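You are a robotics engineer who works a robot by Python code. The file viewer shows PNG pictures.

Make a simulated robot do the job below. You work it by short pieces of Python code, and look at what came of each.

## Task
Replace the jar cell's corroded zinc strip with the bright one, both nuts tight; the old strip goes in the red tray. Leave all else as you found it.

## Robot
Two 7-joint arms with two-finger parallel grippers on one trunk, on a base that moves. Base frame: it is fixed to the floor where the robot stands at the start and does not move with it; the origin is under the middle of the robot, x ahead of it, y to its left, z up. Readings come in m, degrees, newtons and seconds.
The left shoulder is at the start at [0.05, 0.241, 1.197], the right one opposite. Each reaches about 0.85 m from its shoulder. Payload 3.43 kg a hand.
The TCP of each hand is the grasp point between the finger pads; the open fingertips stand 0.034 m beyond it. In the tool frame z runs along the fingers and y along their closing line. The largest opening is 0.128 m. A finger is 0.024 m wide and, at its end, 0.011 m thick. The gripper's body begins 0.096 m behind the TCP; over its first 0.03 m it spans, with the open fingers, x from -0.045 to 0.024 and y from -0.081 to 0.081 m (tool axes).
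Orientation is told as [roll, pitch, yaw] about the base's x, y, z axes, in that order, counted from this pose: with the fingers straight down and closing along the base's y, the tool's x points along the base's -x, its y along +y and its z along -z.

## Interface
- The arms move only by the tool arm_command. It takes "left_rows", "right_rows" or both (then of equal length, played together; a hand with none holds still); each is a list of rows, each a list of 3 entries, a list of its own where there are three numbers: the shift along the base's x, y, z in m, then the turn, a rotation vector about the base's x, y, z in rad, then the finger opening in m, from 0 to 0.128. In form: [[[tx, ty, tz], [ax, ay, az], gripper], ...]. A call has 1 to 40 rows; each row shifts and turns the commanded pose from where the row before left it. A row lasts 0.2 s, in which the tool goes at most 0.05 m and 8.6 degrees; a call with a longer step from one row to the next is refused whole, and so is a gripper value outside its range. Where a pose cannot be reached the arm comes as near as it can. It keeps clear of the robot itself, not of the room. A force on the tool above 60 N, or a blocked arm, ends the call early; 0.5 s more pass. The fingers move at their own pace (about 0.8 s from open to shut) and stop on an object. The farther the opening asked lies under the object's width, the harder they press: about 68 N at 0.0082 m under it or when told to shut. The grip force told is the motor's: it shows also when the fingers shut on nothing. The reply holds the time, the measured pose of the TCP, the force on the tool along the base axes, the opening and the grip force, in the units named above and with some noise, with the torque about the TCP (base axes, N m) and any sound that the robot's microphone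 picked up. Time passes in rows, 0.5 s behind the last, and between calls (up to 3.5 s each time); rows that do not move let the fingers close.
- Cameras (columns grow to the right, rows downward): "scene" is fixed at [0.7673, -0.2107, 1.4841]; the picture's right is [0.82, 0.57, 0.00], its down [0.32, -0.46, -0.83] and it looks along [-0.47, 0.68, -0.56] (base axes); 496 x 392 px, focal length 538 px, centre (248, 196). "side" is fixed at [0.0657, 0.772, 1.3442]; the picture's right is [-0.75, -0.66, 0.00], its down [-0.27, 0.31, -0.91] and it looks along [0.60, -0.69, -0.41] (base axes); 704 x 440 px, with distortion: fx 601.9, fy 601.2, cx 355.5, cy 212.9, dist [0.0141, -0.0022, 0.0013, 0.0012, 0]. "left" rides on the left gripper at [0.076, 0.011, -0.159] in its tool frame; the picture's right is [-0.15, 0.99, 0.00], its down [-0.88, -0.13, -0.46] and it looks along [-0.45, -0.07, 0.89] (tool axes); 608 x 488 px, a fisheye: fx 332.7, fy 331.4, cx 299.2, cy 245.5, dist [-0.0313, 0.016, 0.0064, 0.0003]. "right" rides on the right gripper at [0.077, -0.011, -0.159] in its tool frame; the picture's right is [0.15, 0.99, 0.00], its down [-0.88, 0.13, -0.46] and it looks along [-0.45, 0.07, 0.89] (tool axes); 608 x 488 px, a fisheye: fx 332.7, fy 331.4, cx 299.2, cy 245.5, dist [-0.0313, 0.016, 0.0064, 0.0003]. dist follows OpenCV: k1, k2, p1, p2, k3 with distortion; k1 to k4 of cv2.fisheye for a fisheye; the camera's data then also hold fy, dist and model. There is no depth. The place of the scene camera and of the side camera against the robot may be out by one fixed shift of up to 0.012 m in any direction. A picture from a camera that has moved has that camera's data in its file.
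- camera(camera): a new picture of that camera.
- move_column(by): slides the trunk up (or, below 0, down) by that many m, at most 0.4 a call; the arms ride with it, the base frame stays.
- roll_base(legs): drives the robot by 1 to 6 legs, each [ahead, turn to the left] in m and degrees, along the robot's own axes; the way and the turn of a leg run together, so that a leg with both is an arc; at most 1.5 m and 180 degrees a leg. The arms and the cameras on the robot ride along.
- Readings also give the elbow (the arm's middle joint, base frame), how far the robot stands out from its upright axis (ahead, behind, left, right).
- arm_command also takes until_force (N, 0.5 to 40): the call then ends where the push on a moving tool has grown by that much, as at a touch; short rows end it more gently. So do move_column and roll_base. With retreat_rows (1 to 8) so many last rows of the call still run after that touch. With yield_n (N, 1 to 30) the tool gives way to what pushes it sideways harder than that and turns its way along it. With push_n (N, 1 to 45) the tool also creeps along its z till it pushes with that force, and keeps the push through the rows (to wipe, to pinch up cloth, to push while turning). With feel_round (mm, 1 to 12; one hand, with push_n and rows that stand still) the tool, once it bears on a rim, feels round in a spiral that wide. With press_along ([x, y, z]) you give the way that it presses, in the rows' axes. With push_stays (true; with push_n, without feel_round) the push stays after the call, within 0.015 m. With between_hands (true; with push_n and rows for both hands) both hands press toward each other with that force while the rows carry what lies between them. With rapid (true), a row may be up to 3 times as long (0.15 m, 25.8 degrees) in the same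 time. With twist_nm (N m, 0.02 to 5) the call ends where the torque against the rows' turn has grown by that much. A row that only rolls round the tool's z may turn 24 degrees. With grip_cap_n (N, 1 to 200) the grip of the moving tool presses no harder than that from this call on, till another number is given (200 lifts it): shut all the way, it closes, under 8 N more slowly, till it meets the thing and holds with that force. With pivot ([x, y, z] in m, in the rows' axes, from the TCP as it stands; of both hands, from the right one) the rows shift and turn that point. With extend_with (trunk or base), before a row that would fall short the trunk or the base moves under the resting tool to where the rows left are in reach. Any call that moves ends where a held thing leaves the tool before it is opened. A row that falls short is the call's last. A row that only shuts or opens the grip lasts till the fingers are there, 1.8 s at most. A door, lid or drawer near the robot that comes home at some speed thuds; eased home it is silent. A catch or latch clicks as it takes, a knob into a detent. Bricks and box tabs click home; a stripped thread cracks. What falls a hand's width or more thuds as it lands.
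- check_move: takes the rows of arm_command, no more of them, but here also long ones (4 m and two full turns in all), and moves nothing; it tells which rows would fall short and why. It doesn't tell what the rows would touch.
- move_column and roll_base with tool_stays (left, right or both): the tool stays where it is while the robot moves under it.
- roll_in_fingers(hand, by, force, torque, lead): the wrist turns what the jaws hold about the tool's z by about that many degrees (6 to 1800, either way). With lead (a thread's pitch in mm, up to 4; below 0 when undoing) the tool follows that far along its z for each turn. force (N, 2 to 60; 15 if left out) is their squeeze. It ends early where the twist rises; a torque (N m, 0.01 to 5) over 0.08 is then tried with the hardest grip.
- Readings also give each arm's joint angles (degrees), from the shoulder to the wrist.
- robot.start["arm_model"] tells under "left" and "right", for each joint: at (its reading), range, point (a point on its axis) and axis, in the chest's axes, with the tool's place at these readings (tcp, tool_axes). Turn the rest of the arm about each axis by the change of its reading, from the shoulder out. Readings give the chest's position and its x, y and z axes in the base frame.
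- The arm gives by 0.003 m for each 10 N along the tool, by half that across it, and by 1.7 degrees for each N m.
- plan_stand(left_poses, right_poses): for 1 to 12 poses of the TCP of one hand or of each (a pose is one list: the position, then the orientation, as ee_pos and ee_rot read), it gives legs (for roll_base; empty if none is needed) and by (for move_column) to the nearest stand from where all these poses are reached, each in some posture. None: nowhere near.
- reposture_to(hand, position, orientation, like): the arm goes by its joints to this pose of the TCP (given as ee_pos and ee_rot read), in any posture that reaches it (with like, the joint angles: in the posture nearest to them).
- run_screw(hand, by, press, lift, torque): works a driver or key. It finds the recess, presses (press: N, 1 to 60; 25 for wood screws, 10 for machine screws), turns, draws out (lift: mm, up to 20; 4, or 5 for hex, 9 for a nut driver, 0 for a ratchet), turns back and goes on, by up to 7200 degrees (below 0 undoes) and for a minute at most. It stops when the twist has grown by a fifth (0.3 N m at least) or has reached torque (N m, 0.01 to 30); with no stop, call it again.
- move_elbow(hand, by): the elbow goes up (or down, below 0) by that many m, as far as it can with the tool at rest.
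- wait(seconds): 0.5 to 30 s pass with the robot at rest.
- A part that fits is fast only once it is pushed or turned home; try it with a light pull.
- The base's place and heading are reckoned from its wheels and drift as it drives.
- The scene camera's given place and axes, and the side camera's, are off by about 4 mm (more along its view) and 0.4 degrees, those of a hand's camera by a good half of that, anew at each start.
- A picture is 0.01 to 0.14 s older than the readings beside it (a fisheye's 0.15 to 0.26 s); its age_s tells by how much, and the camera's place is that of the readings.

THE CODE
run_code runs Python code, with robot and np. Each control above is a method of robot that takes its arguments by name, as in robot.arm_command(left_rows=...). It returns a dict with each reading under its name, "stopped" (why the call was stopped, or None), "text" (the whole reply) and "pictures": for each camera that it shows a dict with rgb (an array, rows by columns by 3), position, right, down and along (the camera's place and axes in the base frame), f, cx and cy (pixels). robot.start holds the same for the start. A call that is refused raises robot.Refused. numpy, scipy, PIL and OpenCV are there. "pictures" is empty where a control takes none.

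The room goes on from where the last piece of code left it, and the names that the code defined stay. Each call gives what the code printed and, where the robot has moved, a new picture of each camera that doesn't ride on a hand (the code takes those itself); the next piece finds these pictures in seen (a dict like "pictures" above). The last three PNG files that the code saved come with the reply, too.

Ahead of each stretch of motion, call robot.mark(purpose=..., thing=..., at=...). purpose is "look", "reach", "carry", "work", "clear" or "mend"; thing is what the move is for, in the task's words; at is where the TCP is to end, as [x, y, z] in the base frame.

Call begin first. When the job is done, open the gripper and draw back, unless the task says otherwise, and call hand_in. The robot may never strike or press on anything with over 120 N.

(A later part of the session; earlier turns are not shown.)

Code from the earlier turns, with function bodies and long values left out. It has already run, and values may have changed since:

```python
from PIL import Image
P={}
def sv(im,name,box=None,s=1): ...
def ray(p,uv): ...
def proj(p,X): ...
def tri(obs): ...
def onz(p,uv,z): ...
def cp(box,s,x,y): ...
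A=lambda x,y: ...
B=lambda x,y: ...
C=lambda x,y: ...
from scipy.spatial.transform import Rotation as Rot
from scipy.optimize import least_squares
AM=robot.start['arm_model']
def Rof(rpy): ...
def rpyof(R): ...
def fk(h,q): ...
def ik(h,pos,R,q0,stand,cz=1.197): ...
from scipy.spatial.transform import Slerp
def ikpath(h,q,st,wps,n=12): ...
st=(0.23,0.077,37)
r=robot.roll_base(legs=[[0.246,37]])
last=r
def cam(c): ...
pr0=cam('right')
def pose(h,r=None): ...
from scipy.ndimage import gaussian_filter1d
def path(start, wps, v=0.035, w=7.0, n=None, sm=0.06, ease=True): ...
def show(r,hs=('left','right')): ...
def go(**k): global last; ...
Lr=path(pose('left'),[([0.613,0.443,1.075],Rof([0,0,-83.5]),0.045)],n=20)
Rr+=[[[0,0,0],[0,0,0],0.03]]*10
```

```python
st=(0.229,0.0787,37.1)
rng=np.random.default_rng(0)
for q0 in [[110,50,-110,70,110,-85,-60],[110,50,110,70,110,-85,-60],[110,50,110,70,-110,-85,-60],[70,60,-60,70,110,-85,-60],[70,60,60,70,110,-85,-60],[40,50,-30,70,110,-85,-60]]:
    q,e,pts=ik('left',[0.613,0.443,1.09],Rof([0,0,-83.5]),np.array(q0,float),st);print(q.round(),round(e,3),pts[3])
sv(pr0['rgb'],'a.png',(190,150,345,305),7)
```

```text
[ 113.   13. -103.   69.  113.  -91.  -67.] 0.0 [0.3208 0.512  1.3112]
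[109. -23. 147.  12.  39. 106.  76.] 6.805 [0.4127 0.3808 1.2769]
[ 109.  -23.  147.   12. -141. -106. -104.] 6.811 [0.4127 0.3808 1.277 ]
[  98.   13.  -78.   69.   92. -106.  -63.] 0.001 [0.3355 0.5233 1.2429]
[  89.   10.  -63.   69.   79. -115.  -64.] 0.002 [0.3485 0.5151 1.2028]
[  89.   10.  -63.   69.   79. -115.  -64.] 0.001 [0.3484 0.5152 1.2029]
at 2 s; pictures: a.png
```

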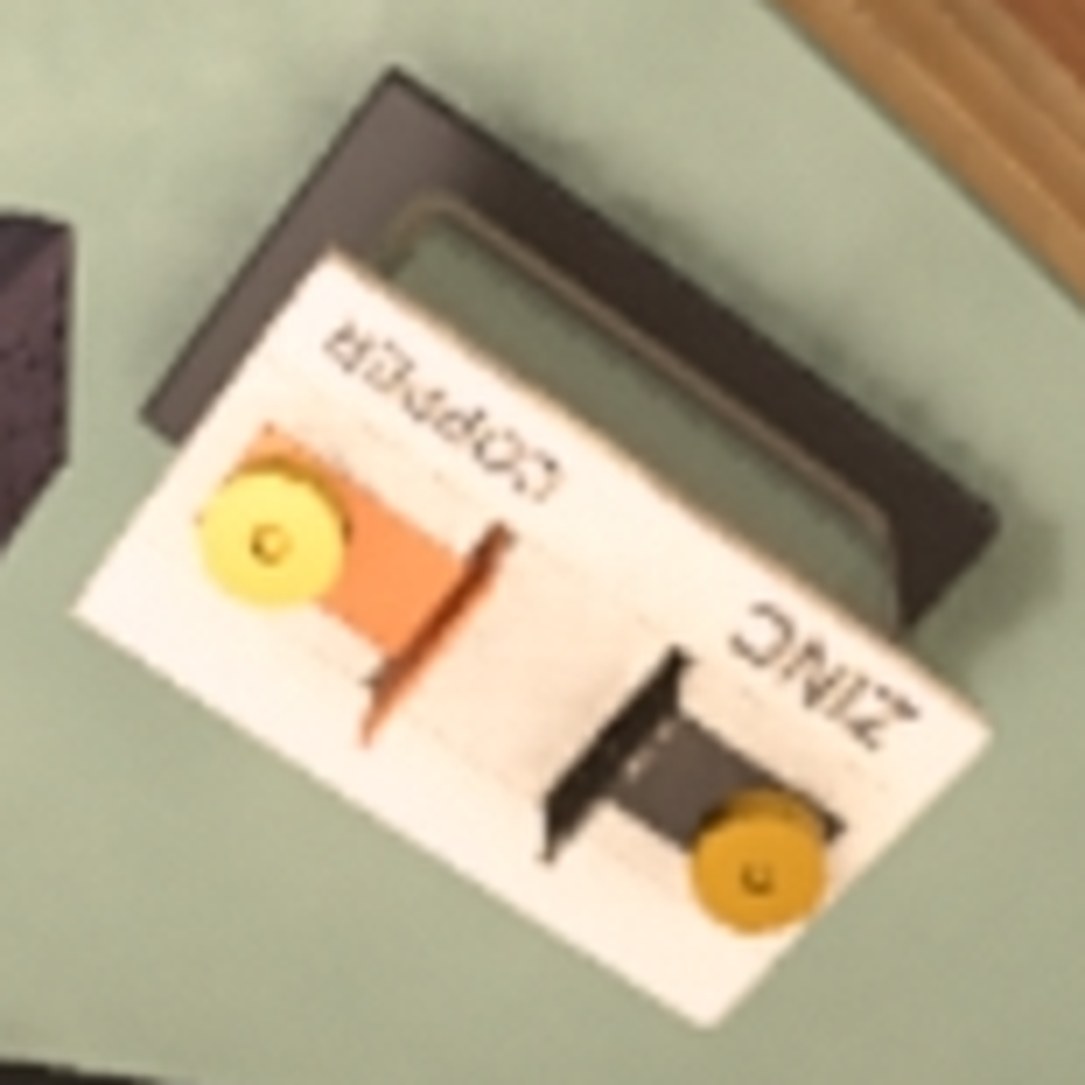

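```python
D=lambda x,y:cp((190,150),7,x,y)
for n,uv,z in [('nutZ',D(759,874),.980),('nutC',D(270,540),.980),('lid z near',D(990,738),.9645),('lid z far',D(708,1030),.9645),('lid c near',D(328,256),.9645),('lid c far',D(72,610),.9645)]:
    print(n,onz(pr0,uv,z))
robot.mark(purpose='reach',thing='corroded zinc strip (stand by beside the cell)',at=[0.59,0.16,1.08])
go(right_rows=path(pose('right'),[([0.59,0.16,1.08],Rof([0,0,6.5]),0.03)],n=9))
pr1=cam('right')
robot.mark(purpose='reach',thing='nut on the zinc strip',at=[0.613,0.443,1.09])
last=robot.reposture_to(hand='left',position=[0.613,0.443,1.09],orientation=[0,0,-83.5],like=[113,13,-103,69,113,-91,-67]);show(last)
pl1=cam('left');sv(pl1['rgb'],'a.png',s=2);sv(pr1['rgb'],'b.png',s=2)
```

```text
nutZ [0.6006 0.4383 0.98  ]
nutC [0.6131 0.334  0.98  ]
lid z near [0.5574 0.4538 0.9645]
lid z far [0.64   0.4641 0.9645]
lid c near [0.5741 0.3093 0.9645]
lid c far [0.6574 0.319  0.9645]
t 4.7 stopped None
right [0.5909, 0.159, 1.079] [0.1, 0.2, 6.3] F [-0.1, 0.3, 0.0] T [-0.02, 0.02, -0.01] w 0.0298 gf 0.1 q [119.0, 44.3, -97.2, 123.9, -65.5, 89.5, -71.1]
  > right joints allow a turn about the tool's z of: [270.0, -100.0]
t 8.4 stopped None
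left [0.6135, 0.4427, 1.0905] [-0.1, -0.2, -83.7] F [-0.1, -0.2, 0.4] T [0.01, -0.01, -0.05] w 0.1281 gf 0.1 q [111.3, 13.2, -100.3, 68.8, 111.4, -92.8, -66.6]
right [0.5906, 0.1592, 1.0791] [0.0, 0.2, 6.3] F [0.7, -0.1, 0.1] T [-0.01, -0.02, 0.01] w 0.0298 gf 0.0 q [119.4, 44.1, -97.6, 123.8, -65.2, 89.3, -71.1]
at 8 s; pictures: scene, side, a.png, b.png
```

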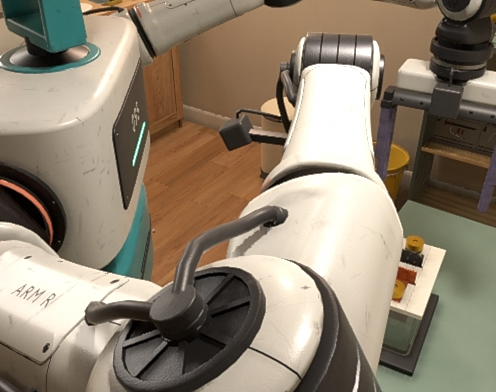

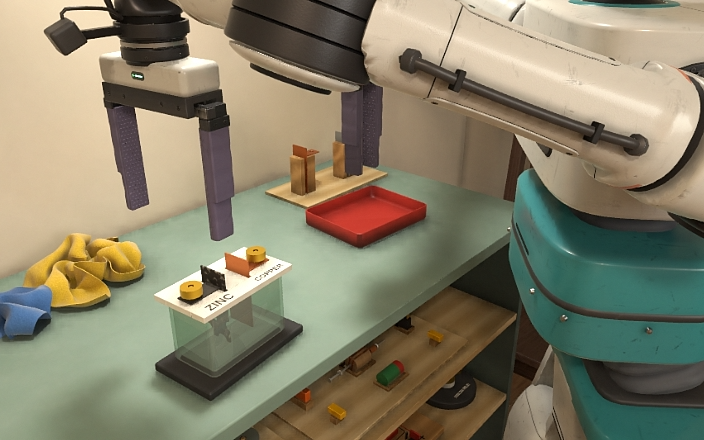

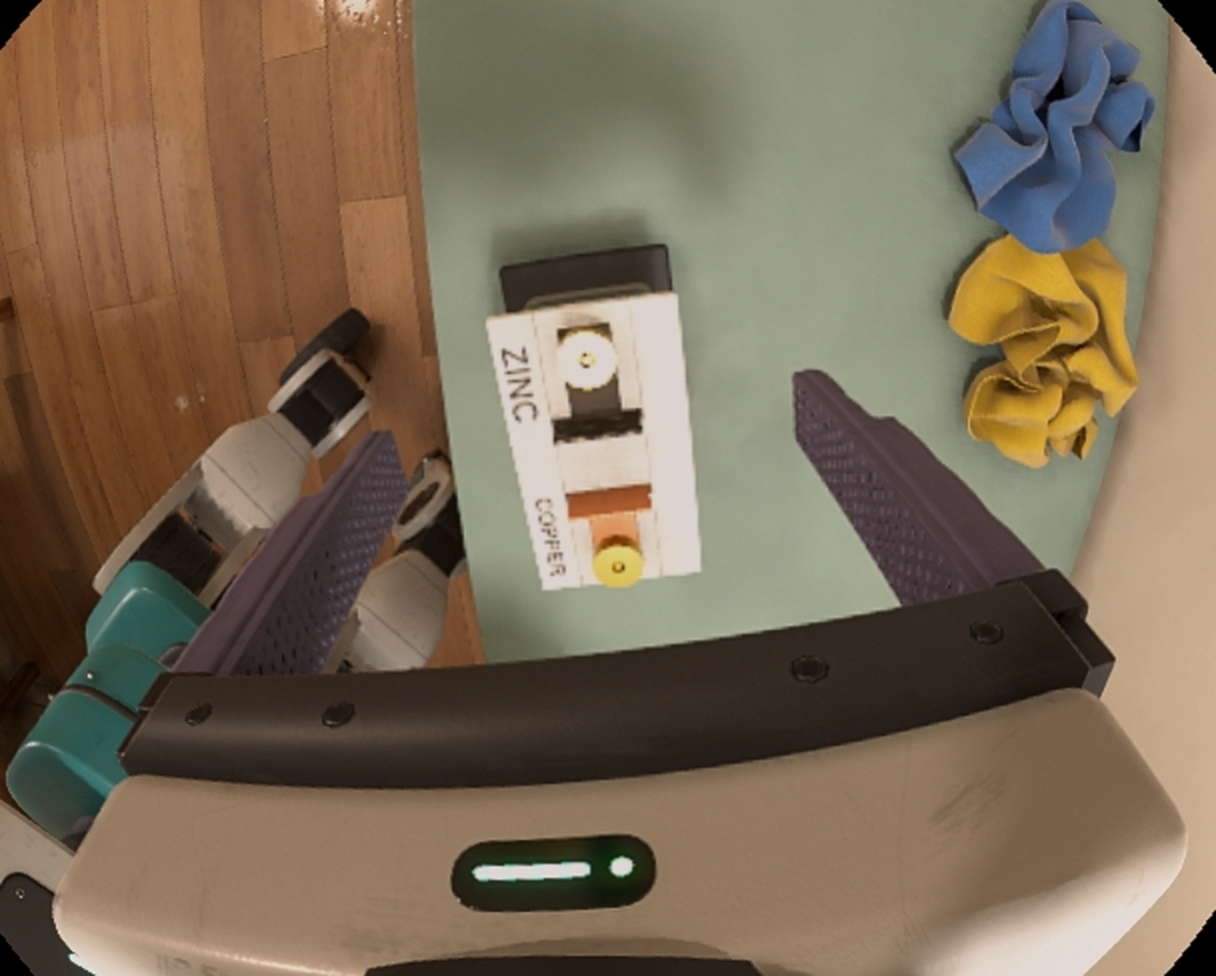

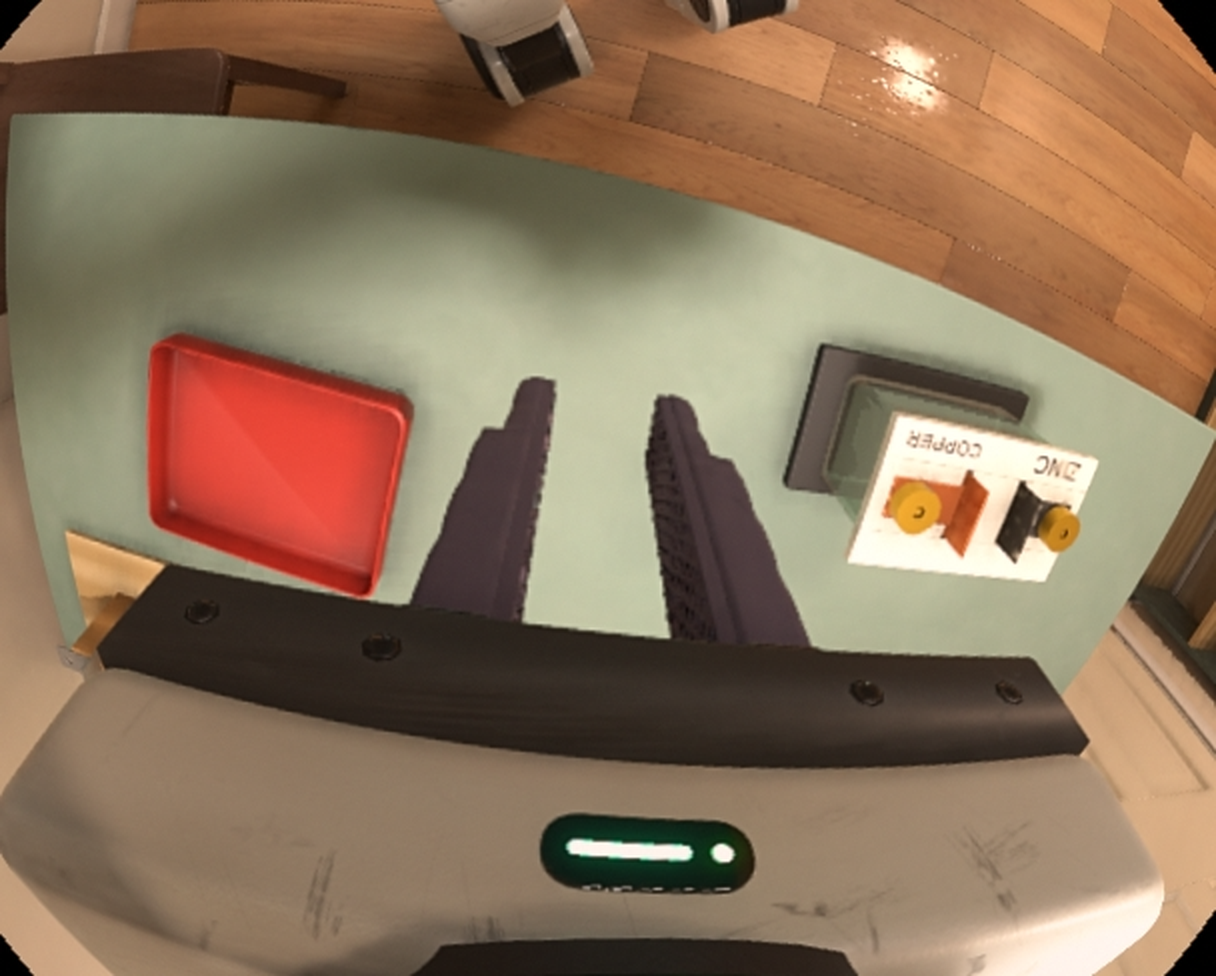

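```python
def camavg(c,n=5):
    ps=[cam(c) for _ in range(n)];p=dict(ps[0])
    p['rgb']=np.mean([q['rgb'] for q in ps],axis=0)
    for k in['position','right','down','along']: p[k]=np.mean([q[k] for q in ps],axis=0)
    return p
print([cam('left')['position'] for _ in range(3)],pl1['position'])
pl1=camavg('left');pr1=camavg('right');ps1=camavg('side')
sv(pl1['rgb'],'a.png',(210,115,390,305),6);sv(pr1['rgb'],'b.png',(385,160,565,305),6);sv(ps1['rgb'],'c.png',(100,160,310,340),6)
```

```text
[array([0.6154, 0.5213, 1.2485]), array([0.6154, 0.5213, 1.2485]), array([0.6154, 0.5213, 1.2485])] [0.6154 0.5213 1.2485]
at 8 s; pictures: a.png, b.png, c.png
```

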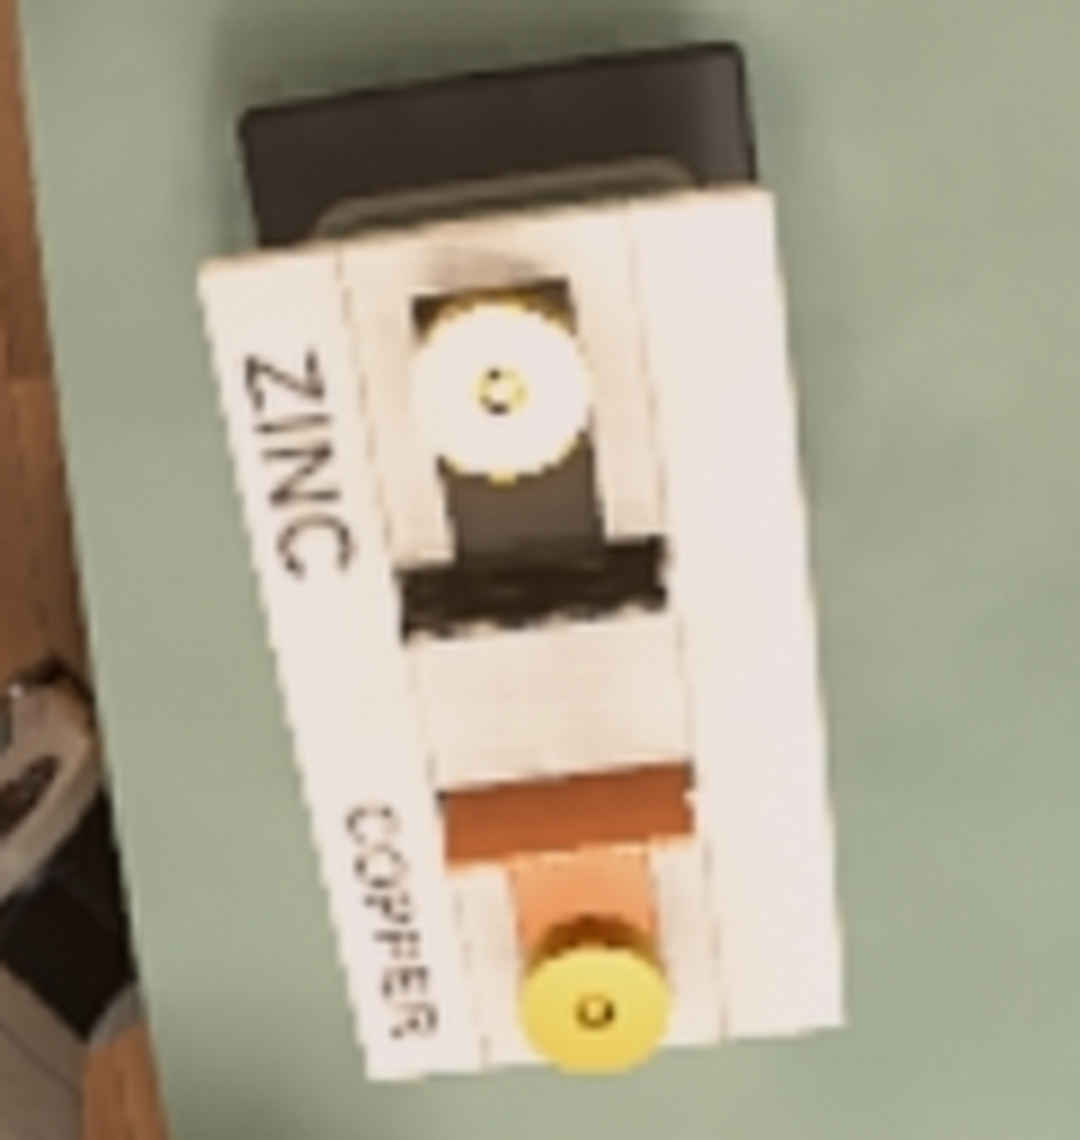

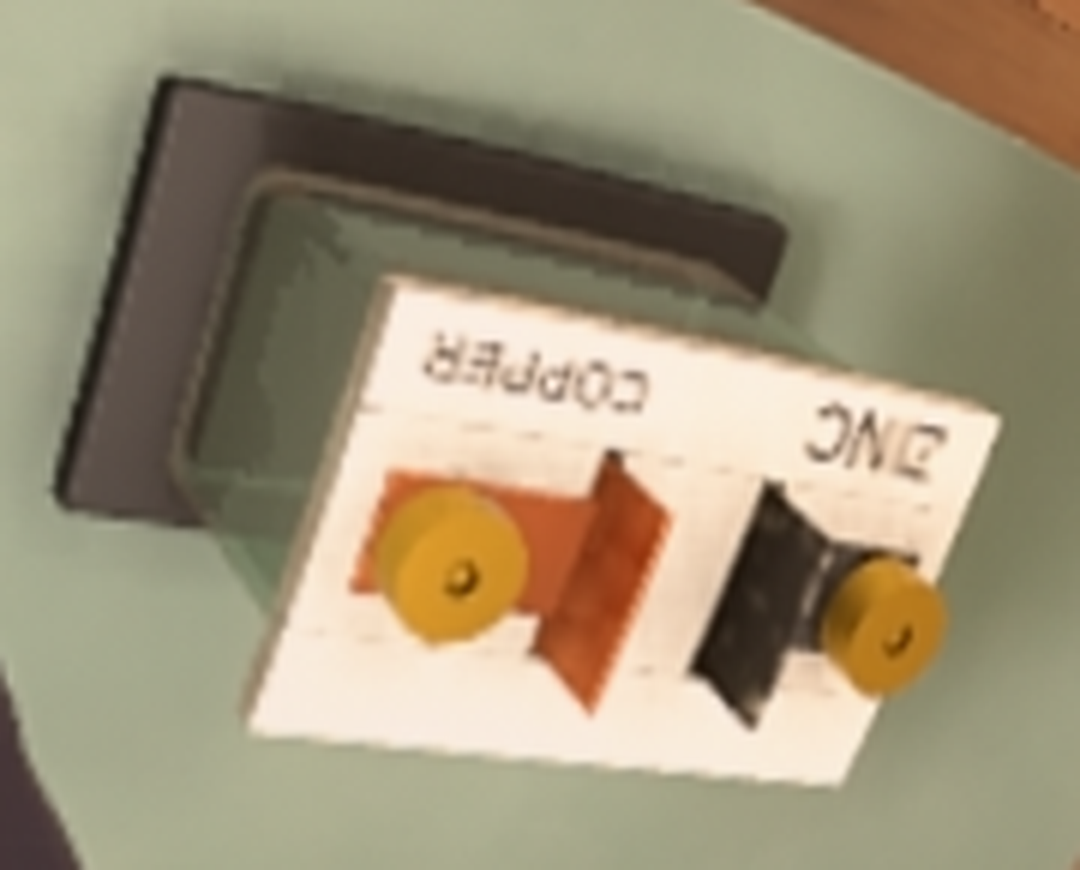

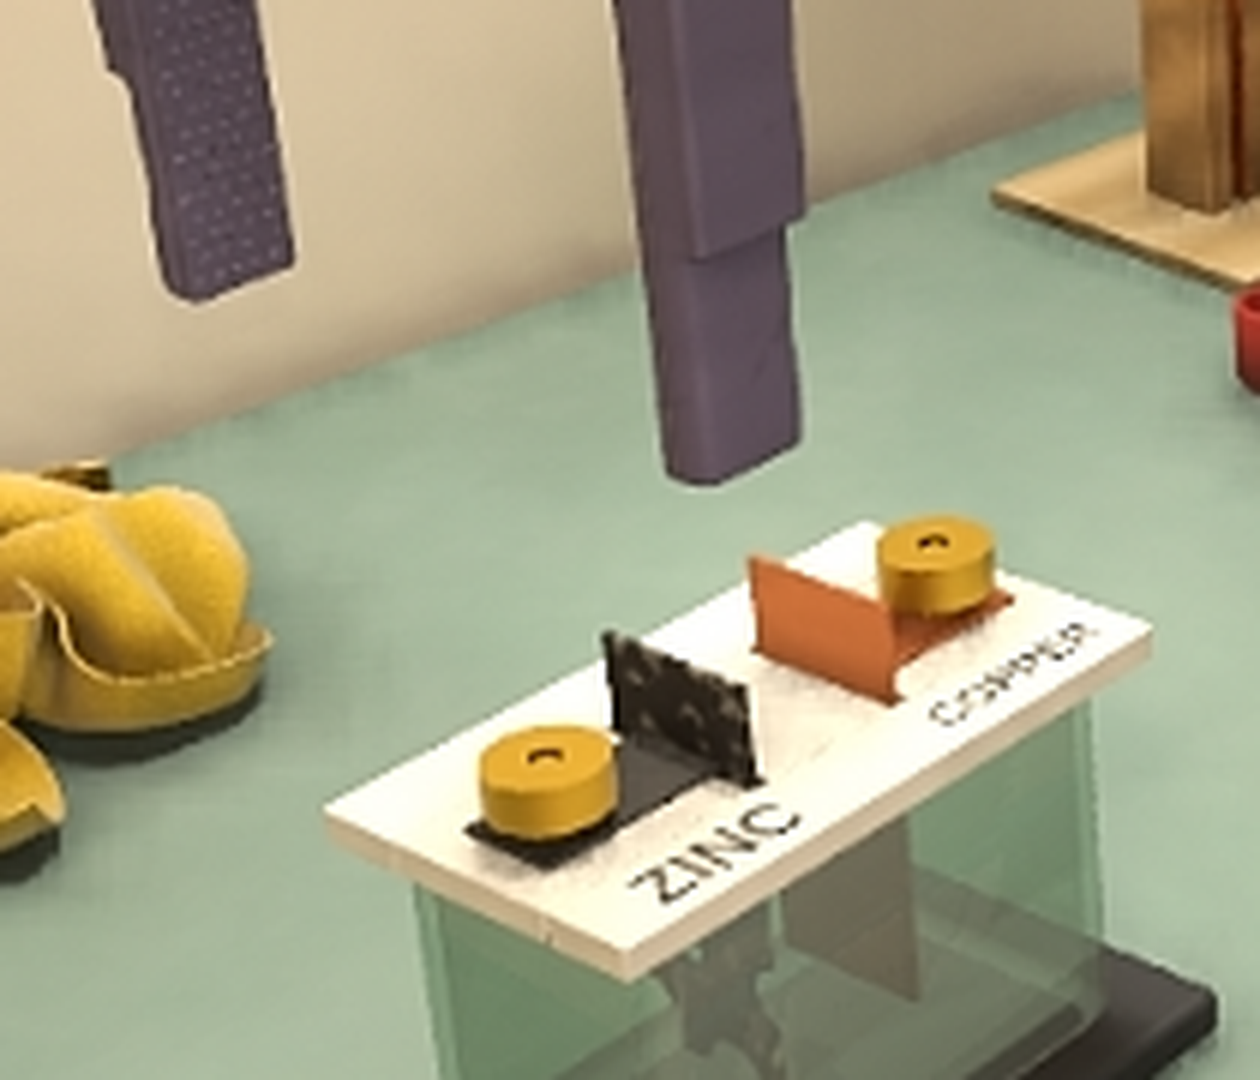

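```python
E=lambda x,y:cp((210,115),6,x,y);F=lambda x,y:cp((385,160),6,x,y);G=lambda x,y:cp((100,160),6,x,y)
OBS={'nutZ':[(pr0,D(759,874)),(pl1,E(502,390)),(pr1,F(895,637)),(P['scene'],A(512,157)),(ps1,G(546,758))],
'nutC':[(pr0,D(270,540)),(pl1,E(595,1011)),(pr1,F(461,578)),(P['scene'],A(392,425)),(ps1,G(934,544))],
'lzn':[(pr0,D(990,738)),(pl1,E(197,273)),(pr1,F(1002,418)),(P['scene'],A(354,114)),(ps1,G(627,951))],
'lzf':[(pr0,D(708,1030)),(pl1,E(774,193)),(pr1,F(841,787)),(P['scene'],A(697,208)),(ps1,G(323,809))],
'lcn':[(pr0,D(328,256)),(pl1,E(367,1081)),(pr1,F(397,283)),(P['scene'],A(166,477)),(ps1,G(1153,627))],
'lcf':[(pr0,D(72,610)),(pl1,E(846,1026)),(pr1,F(249,735)),(P['scene'],A(549,607)),(ps1,G(866,520))],
'ctn':[(pl1,E(446,866)),(pr1,F(674,514)),(P['scene'],A(351,290)),(ps1,G(890,605))],
'ctf':[(pr0,D(365,745)),(pl1,E(696,833)),(pr1,F(592,716)),(P['scene'],A(521,340)),(ps1,G(750,555))],
'ztf':[(pr0,D(546,860)),(pl1,E(667,608)),(pr1,F(754,732)),(P['scene'],A(562,236)),(ps1,G(604,632))],
'ztn':[(pl1,E(403,644)),(pr1,F(830,541)),(P['scene'],A(398,196)),(ps1,G(748,686))]}
for n,o in OBS.items(): print(n,*tri(o[:-2]))
from PIL import ImageDraw
def ov(p,name,box,s,lines=(),pts=()):
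    im=Image.fromarray(np.asarray(p['rgb']).astype(np.uint8)).crop(box);im=im.resize((im.width*s,im.height*s),Image.LANCZOS);d=ImageDraw.Draw(im)
    f=lambda X:[tuple((u+0.5-np.array(box[:2]))*s) for u in proj(p,X)]
    for L in lines: d.line(f(L),fill=(0,255,255),width=1)
    for X in pts:
        (x,y),=f(X);d.line([x-6,y,x+6,y],fill=(255,0,0));d.line([x,y-6,x,y+6],fill=(255,0,0))
    im.save(name)
def fingers(ps):
    p,R,g=ps;out=[]
    for s in(-1,1):
        out.append(np.array([[.012,s*g/2,0],[.012,s*g/2,.034],[-.012,s*g/2,.034],[-.012,s*g/2,0]])@R.T+p)
        out.append(np.array([[.012,s*g/2,.034],[.012,s*(g/2+.011),.034],[-.012,s*(g/2+.011),.034],[-.012,s*g/2,.034]])@R.T+p)
    return out
pl1['pose']=pose('left');pr1['pose']=pose('right')
for p in(pl1,pr1): print(p['pose'][1].T@(p['position']-p['pose'][0]),p['pose'][1].T@p['along'],p['pose'][1].T@p['right'])
ov(pl1,'a.png',(160,160,460,270),5,fingers(pose('left')));ov(pr1,'b.png',(220,170,390,270),8,fingers(pose('right')));ov(ps1,'c.png',(100,110,400,260),5,fingers(pose('left'))+fingers(pose('right')))
```

```text
nutZ [0.6049 0.443  0.9703] [0.0003, 0.0025, 0.0027]
nutC [0.6171 0.3357 0.971 ] [0.0005, 0.0013, 0.0017]
lzn [0.5596 0.459  0.9546] [0.001, 0.002, 0.0029]
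lzf [0.6453 0.4689 0.9557] [0.0006, 0.0031, 0.0027]
lcn [0.5764 0.3102 0.9544] [0.0012, 0.0005, 0.0016]
lcf [0.6624 0.3203 0.9557] [0.0004, 0.001, 0.0012]
ctn [0.5935 0.3681 0.9766] [0.0021, 0.0021]
ctf [0.6331 0.3726 0.977 ] [0.0004, 0.0017, 0.0017]
ztf [0.6278 0.4112 0.9779] [0.001, 0.0026, 0.0021]
ztn [0.5891 0.4062 0.9768] [0.0023, 0.0023]
[ 0.0774  0.0102 -0.1583] [-0.4506 -0.0646  0.8904] [-0.1438  0.9896 -0.0009]
[ 0.0782 -0.01   -0.1583] [-0.4516  0.0681  0.8896] [ 0.1481  0.989  -0.0006]
at 8 s; pictures: a.png, b.png, c.png
```

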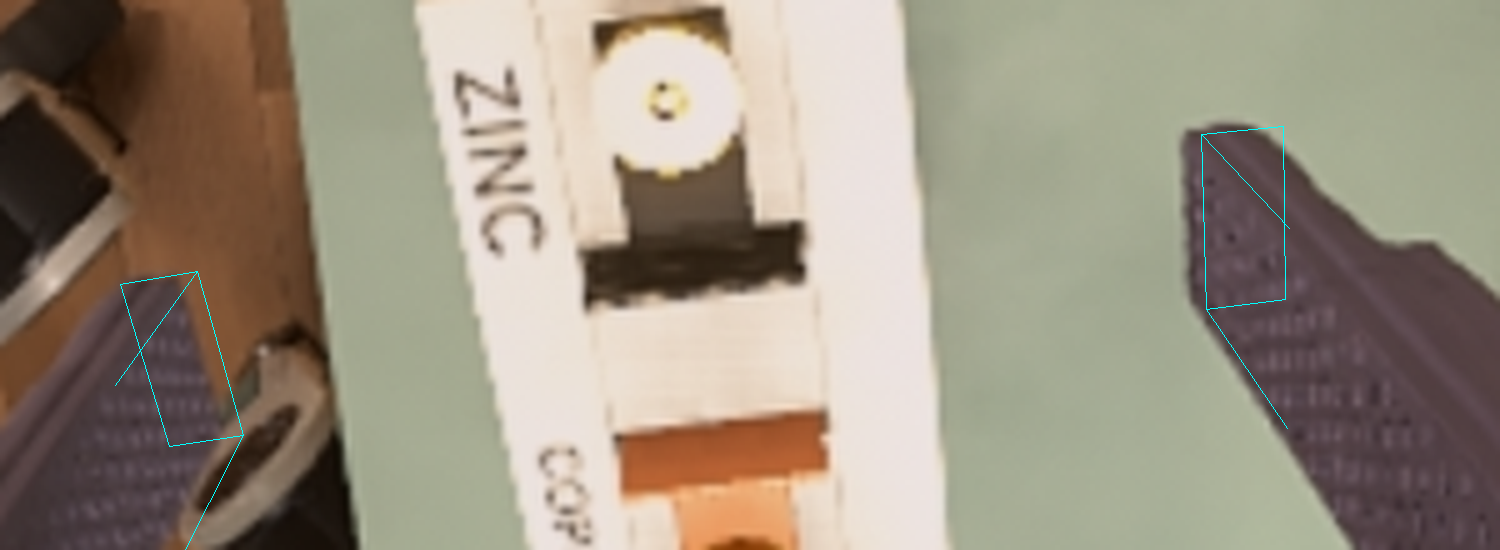

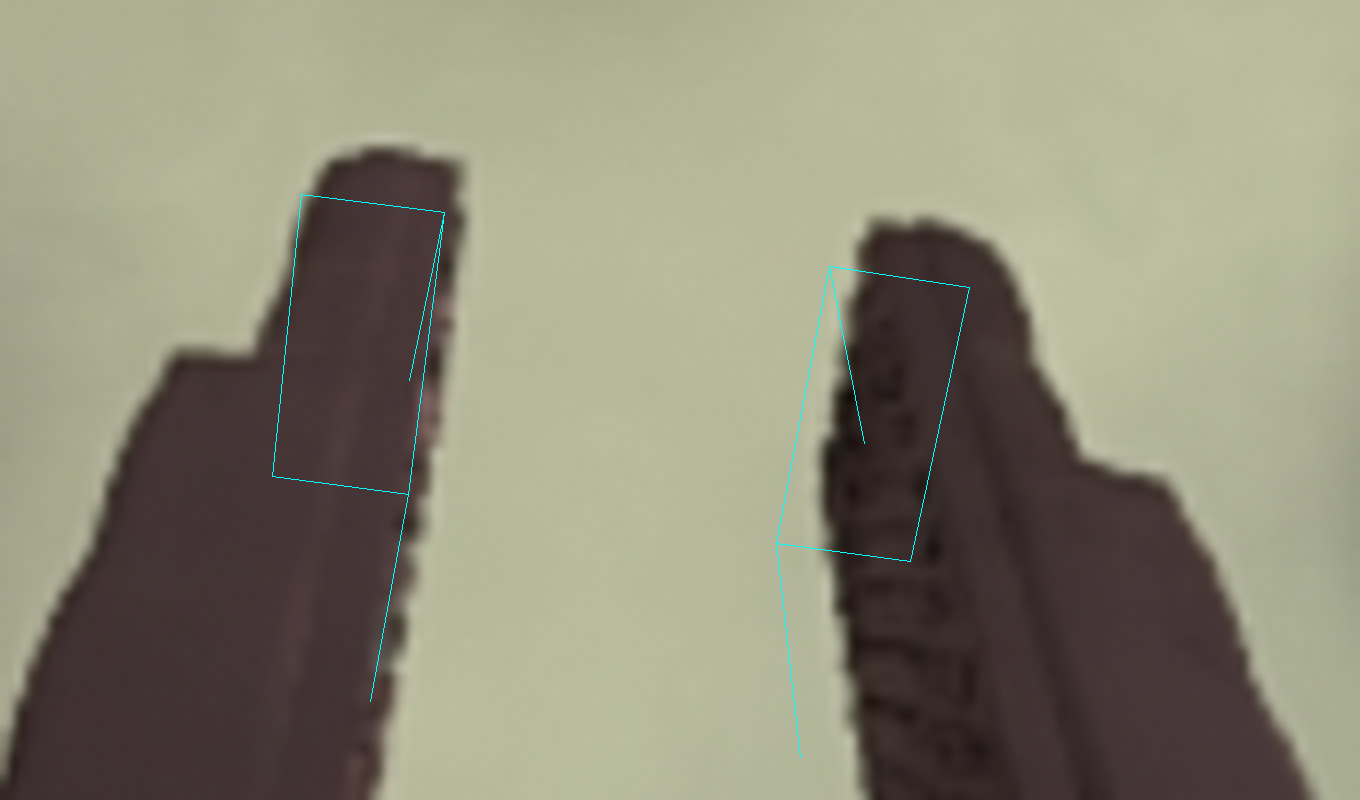

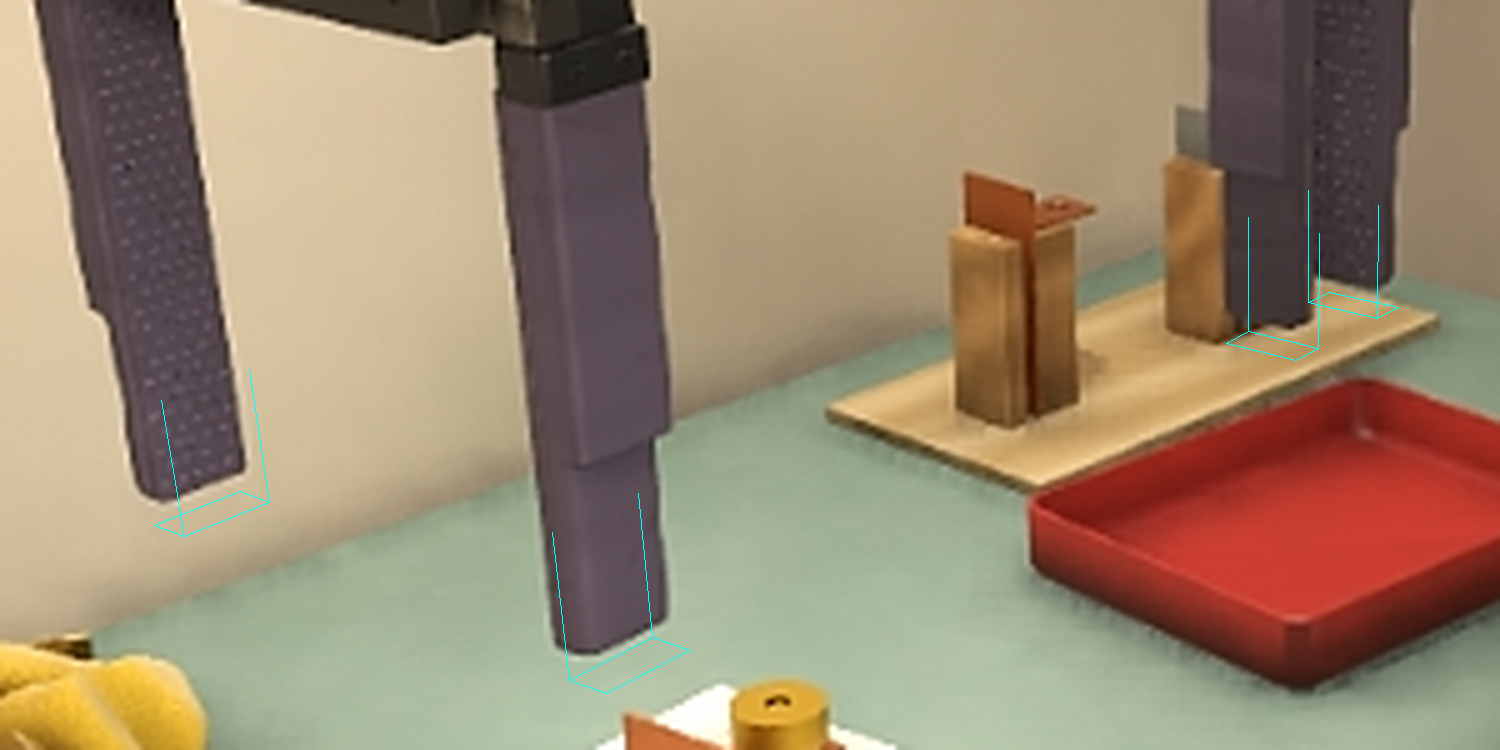

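```python
pr0['pose']=(np.array([0.4999,0.3347,1.1736]),Rof([0.1,0,37.2]),0.128)
for p,n in[(pr0,'right'),(pr1,'right'),(pl1,'left'),(ps1,'side'),(P['scene'],'scene'),(P['side'],'side'),(P['left'],'left'),(P['right'],'right')]: p['name']=n
P['left']['pose']=pose('left',robot.start);P['right']['pose']=pose('right',robot.start)
def Rc(p):
    U,_,V=np.linalg.svd(np.array([p['right'],p['down'],p['along']]).T);return U@V
for p in(P['left'],pl1,P['right'],pr0,pr1): print(p['name'],p['pose'][1].T@(p['position']-p['pose'][0]),np.degrees(Rot.from_matrix(p['pose'][1].T@Rc(p)).as_rotvec()))
ov(pr0,'a.png',(160,160,460,270),5,fingers(pr0['pose']))
```

```text
left [ 0.0777  0.0095 -0.1598] [-20.1525 -23.1654  96.2864]
left [ 0.0774  0.0102 -0.1583] [-20.0924 -23.1319  96.2467]
right [ 0.0775 -0.0099 -0.1593] [-22.2336 -19.2749  79.8399]
right [ 0.0767 -0.0091 -0.1579] [-22.4104 -19.4066  79.9985]
right [ 0.0782 -0.01   -0.1583] [-22.4253 -19.2723  79.8502]
at 8 s; pictures: a.png
```

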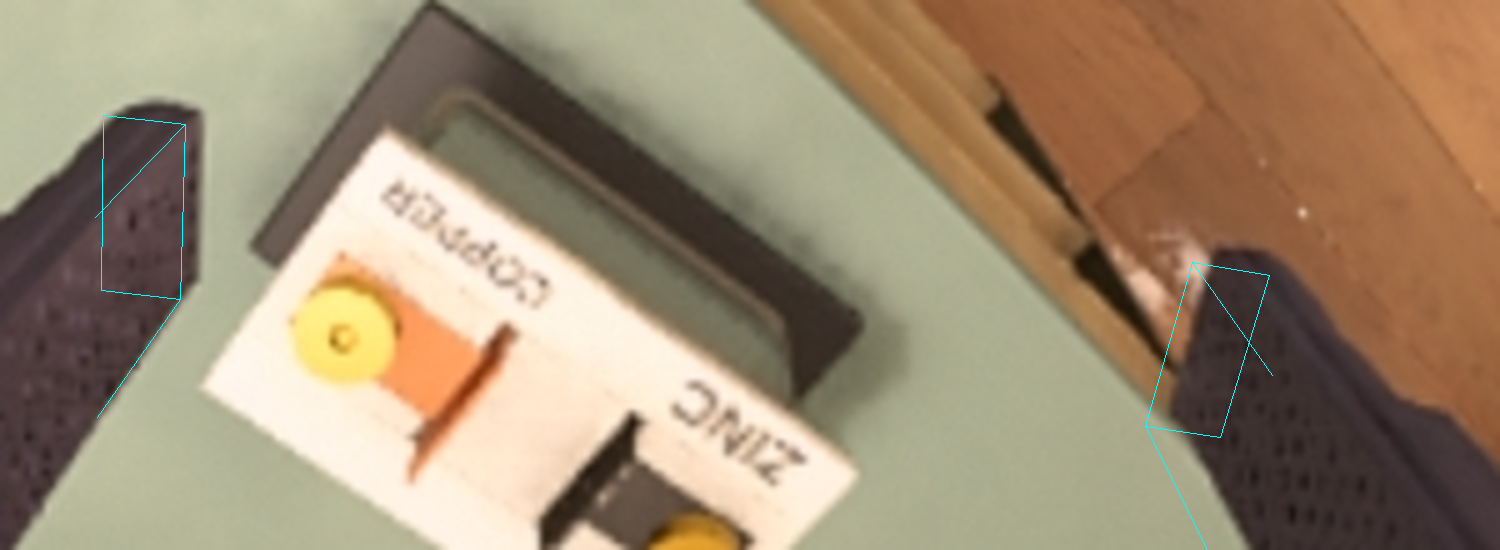

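```python
HP={'left':[P['left'],pl1],'right':[P['right'],pr0,pr1]}
def mount(h):
    t=np.mean([p['pose'][1].T@(p['position']-p['pose'][0]) for p in HP[h]],axis=0)
    R=Rot.from_matrix([p['pose'][1].T@Rc(p) for p in HP[h]]).mean().as_matrix();return t,R
def toolof(p):
    t,R=mount(p['name']);Rt=Rc(p)@R.T;return p['position']-Rt@t,Rt
def snap(c,n=4):
    p=camavg(c,n);p['name']=c
    if c in HP: p['pose']=pose(c);HP[c].append(p)
    return p
def tp(p,x): o,R=toolof(p);return o+R@np.array(x)
H=lambda x,y:cp((160,160),5,x,y);I=lambda x,y:cp((220,170),8,x,y);J=lambda x,y:cp((100,110),5,x,y)
KN=[(pl1,pl1,[.012,.064,.034],H(1183,130)),(pl1,pl1,[-.012,.064,.034],H(1192,302)),(pl1,pl1,[.012,-.064,.034],H(180,274)),(pl1,pl1,[-.012,-.064,.034],H(224,433)),
(pr0,pr0,[.012,-.064,.034],H(203,109)),(pr0,pr0,[-.012,-.064,.034],H(199,280)),(pr0,pr0,[.012,.064,.034],H(1214,247)),(pr0,pr0,[-.012,.064,.034],H(1169,410)),
(pr1,pr1,[.012,-.015,.034],I(468,159)),(pr1,pr1,[.012,.015,.034],I(868,216)),(pr1,pr1,[-.012,.015,.034],I(820,485)),
(ps1,pl1,[.012,.064,.034],G(198,304)),(ps1,pl1,[-.012,.064,.034],G(297,266)),(ps1,pl1,[.012,-.064,.034],G(667,476)),(ps1,pr1,[.012,-.015,.034],J(1372,290))]
CN=['left','right','side','scene'];COR={c:np.zeros(6) for c in CN}
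def cor(p,x=None):
    x=COR[p['name']] if x is None else x
    R=Rc(p);q=dict(p);q['position']=p['position']+R@x[:3];R2=R@Rot.from_rotvec(x[3:]).as_matrix()
    q['right'],q['down'],q['along']=R2.T;return q
PRI={}
def ba(verbose=True):
    global X3
    names=list(OBS);x0=np.r_[np.zeros(30),np.concatenate([tri(OBS[n])[0] for n in names])]
    kn=[(p,tp(h,x),uv) for p,h,x,uv in KN]
    def f(x):
        c={n:x[6*i:6*i+6] for i,n in enumerate(CN)};sh=x[24:27];rs=x[27:30];r=[]
        for i,n in enumerate(names):
            X=x[30+3*i:33+3*i]
            for p,uv in OBS[n]: r+=list((proj(cor(p,c[p['name']]),X)[0]-uv)/0.5)
        for p,X,uv in kn: r+=list((proj(cor(p,c[p['name']]),X)[0]-uv)/0.8)
        f.n=len(r)
        for i,n in enumerate(names):
            if n in PRI: r+=list((x[30+3*i:33+3*i]-PRI[n][0])/PRI[n][1])
        for n in CN[:2]: r+=list(c[n][:3]/0.002)+list(c[n][3:]/0.004)
        for n in CN[2:]:
            R=Rc(P[n]);r+=list((c[n][:3]-R.T@(sh+np.cross(rs,P[n]['position']-[.23,.08,0])))/[.004,.004,.007])+list((c[n][3:]-R.T@rs)/0.007)
        r+=list(sh/0.008)+list(rs/[1e-4,1e-4,0.005])
        return np.array(r)
    s=least_squares(f,x0,loss='soft_l1',f_scale=2,x_scale=0.003)
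    for i,n in enumerate(CN): COR[n]=s.x[6*i:6*i+6]
    X3={n:s.x[30+3*i:33+3*i] for i,n in enumerate(names)}
    sd=np.sqrt(np.diag(np.linalg.inv(s.jac.T@s.jac)))
    if verbose:
        print('rms',np.sqrt(np.mean(s.fun[:f.n]**2)),'max',abs(s.fun).max(),COR,s.x[24:30])
        for i,n in enumerate(names): print(n,X3[n],sd[30+3*i:33+3*i])
ba()
d=X3['nutZ']-X3['nutC'];print(np.degrees(np.arctan2(-d[0],d[1])),np.linalg.norm(d))
c=cor(ps1);z=X3['nutZ'][2]
print('nut dia',np.linalg.norm(onz(c,G(480,764),z)-onz(c,G(614,750),z)),np.linalg.norm(onz(cor(pl1),E(521,1012),z)-onz(cor(pl1),E(670,1008),z)))
def circ(c,r,z): a=np.linspace(0,2*np.pi,41);return np.c_[c[0]+r*np.cos(a),c[1]+r*np.sin(a),np.full(41,z)]
ov(c,'a.png',(165,235,280,320),10,[circ(X3[n],.013,z-dz) for n in('nutZ','nutC') for dz in(0,.012)])
```

```text
rms 0.6773484654895054 max 2.7860034659211954 {'left': array([ 0.0019, -0.001 ,  0.0007, -0.0064,  0.003 , -0.0001]), 'right': array([-0.0015,  0.0032,  0.0013,  0.0004, -0.006 ,  0.0111]), 'side': array([ 0.0001,  0.0064,  0.006 , -0.005 ,  0.0016,  0.0062]), 'scene': array([-0.004 ,  0.0053,  0.0056, -0.0003, -0.0008,  0.0089])} [-0.0018 -0.0008 -0.0062  0.      0.     -0.0024]
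nutZ [0.61   0.4415 0.9713] [0.0005 0.0005 0.0007]
nutC [0.6214 0.3343 0.9714] [0.0005 0.0005 0.0007]
lzn [0.5648 0.4577 0.9554] [0.0005 0.0005 0.0008]
lzf [0.6507 0.4672 0.9559] [0.0005 0.0006 0.0008]
lcn [0.5806 0.3089 0.9546] [0.0005 0.0005 0.0008]
lcf [0.6666 0.3181 0.9555] [0.0005 0.0006 0.0008]
ctn [0.5981 0.3661 0.9773] [0.0005 0.0006 0.0007]
ctf [0.6374 0.3709 0.9775] [0.0005 0.0005 0.0007]
ztf [0.6328 0.41   0.9782] [0.0005 0.0005 0.0007]
ztn [0.594  0.4047 0.9772] [0.0005 0.0005 0.0007]
6.082038291058081 0.10779592458552462
nut dia 0.025249804423950657 0.024889352040973155
at 8 s; pictures: a.png
```

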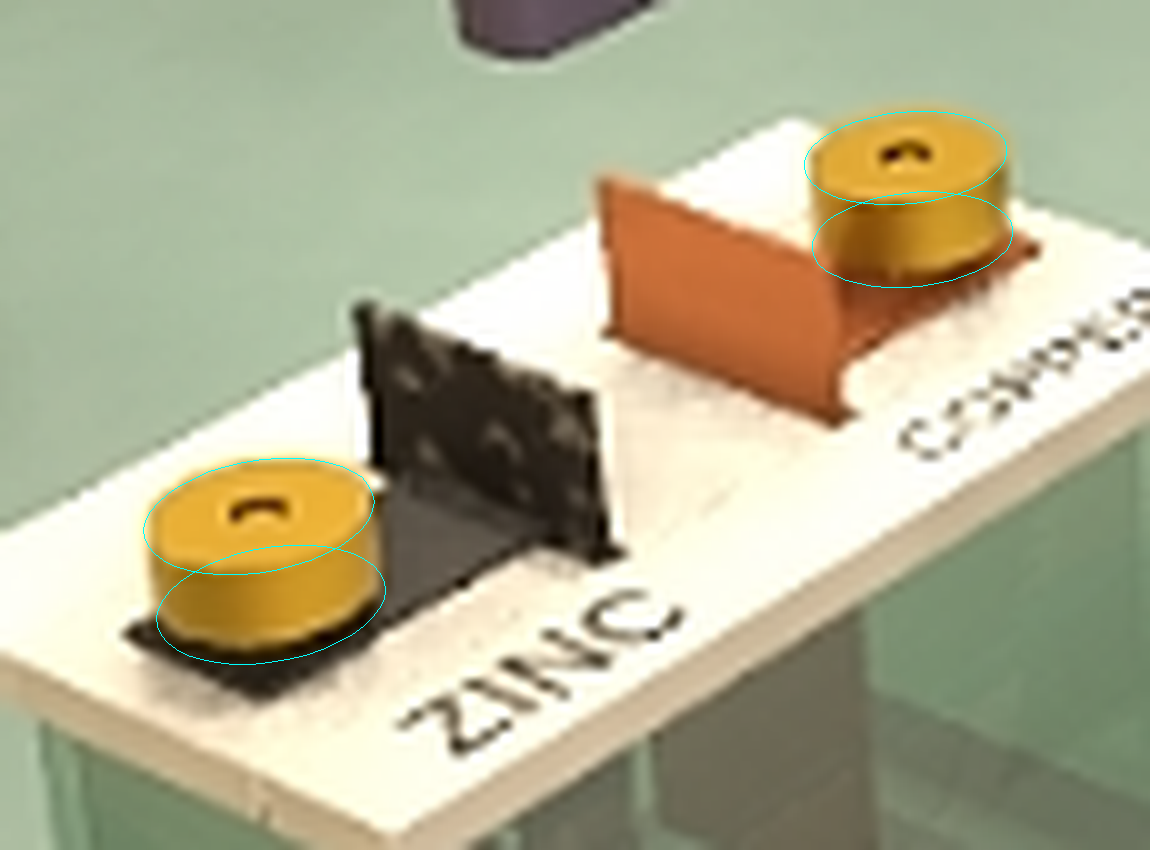

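```python
def now(h):
    p=cam(h);p['name']=h;p['pose']=pose(h);HP[h].append({k:v for k,v in p.items() if k!='rgb'})
    o,R=toolof(p);return o,R,float(last[h+'_grip_width'])
NZ=np.array([0.610,0.4415,0.994])
robot.mark(purpose='reach',thing='nut on the zinc strip',at=NZ.tolist())
Rn=Rof([0,0,-110])
go(left_rows=path(now('left'),[(NZ+[0,0,0.04],Rn,0.04),(NZ,Rn,0.04)],v=0.011,w=5))
pl2=snap('left');ps2=snap('side')
print(toolof(pl2)[0],rpyof(toolof(pl2)[1]))
ov(cor(pl2),'a.png',(210,130,390,300),6,fingers(now('left'))+[circ(X3['nutZ'],.013,.9715)],[tp(pl2,[0,0,0.0225])])
ov(cor(ps2),'b.png',(150,235,280,330),8,fingers(now('left')))
```

```text
t 11.0 stopped None
left [0.6093, 0.4422, 0.993] [0.1, 0.3, -109.7] F [-0.3, -0.1, 0.8] T [0.01, 0.0, -0.03] w 0.0397 gf 0.1 q [101.5, 15.6, -101.8, 75.7, 102.7, -84.3, -88.6]
  > left joints allow a turn about the tool's z of: [80.0, -280.0]
[0.6099 0.4413 0.9942] [   0.0859    0.2008 -109.8699]
at 11 s; pictures: scene, side, a.png, b.png
```

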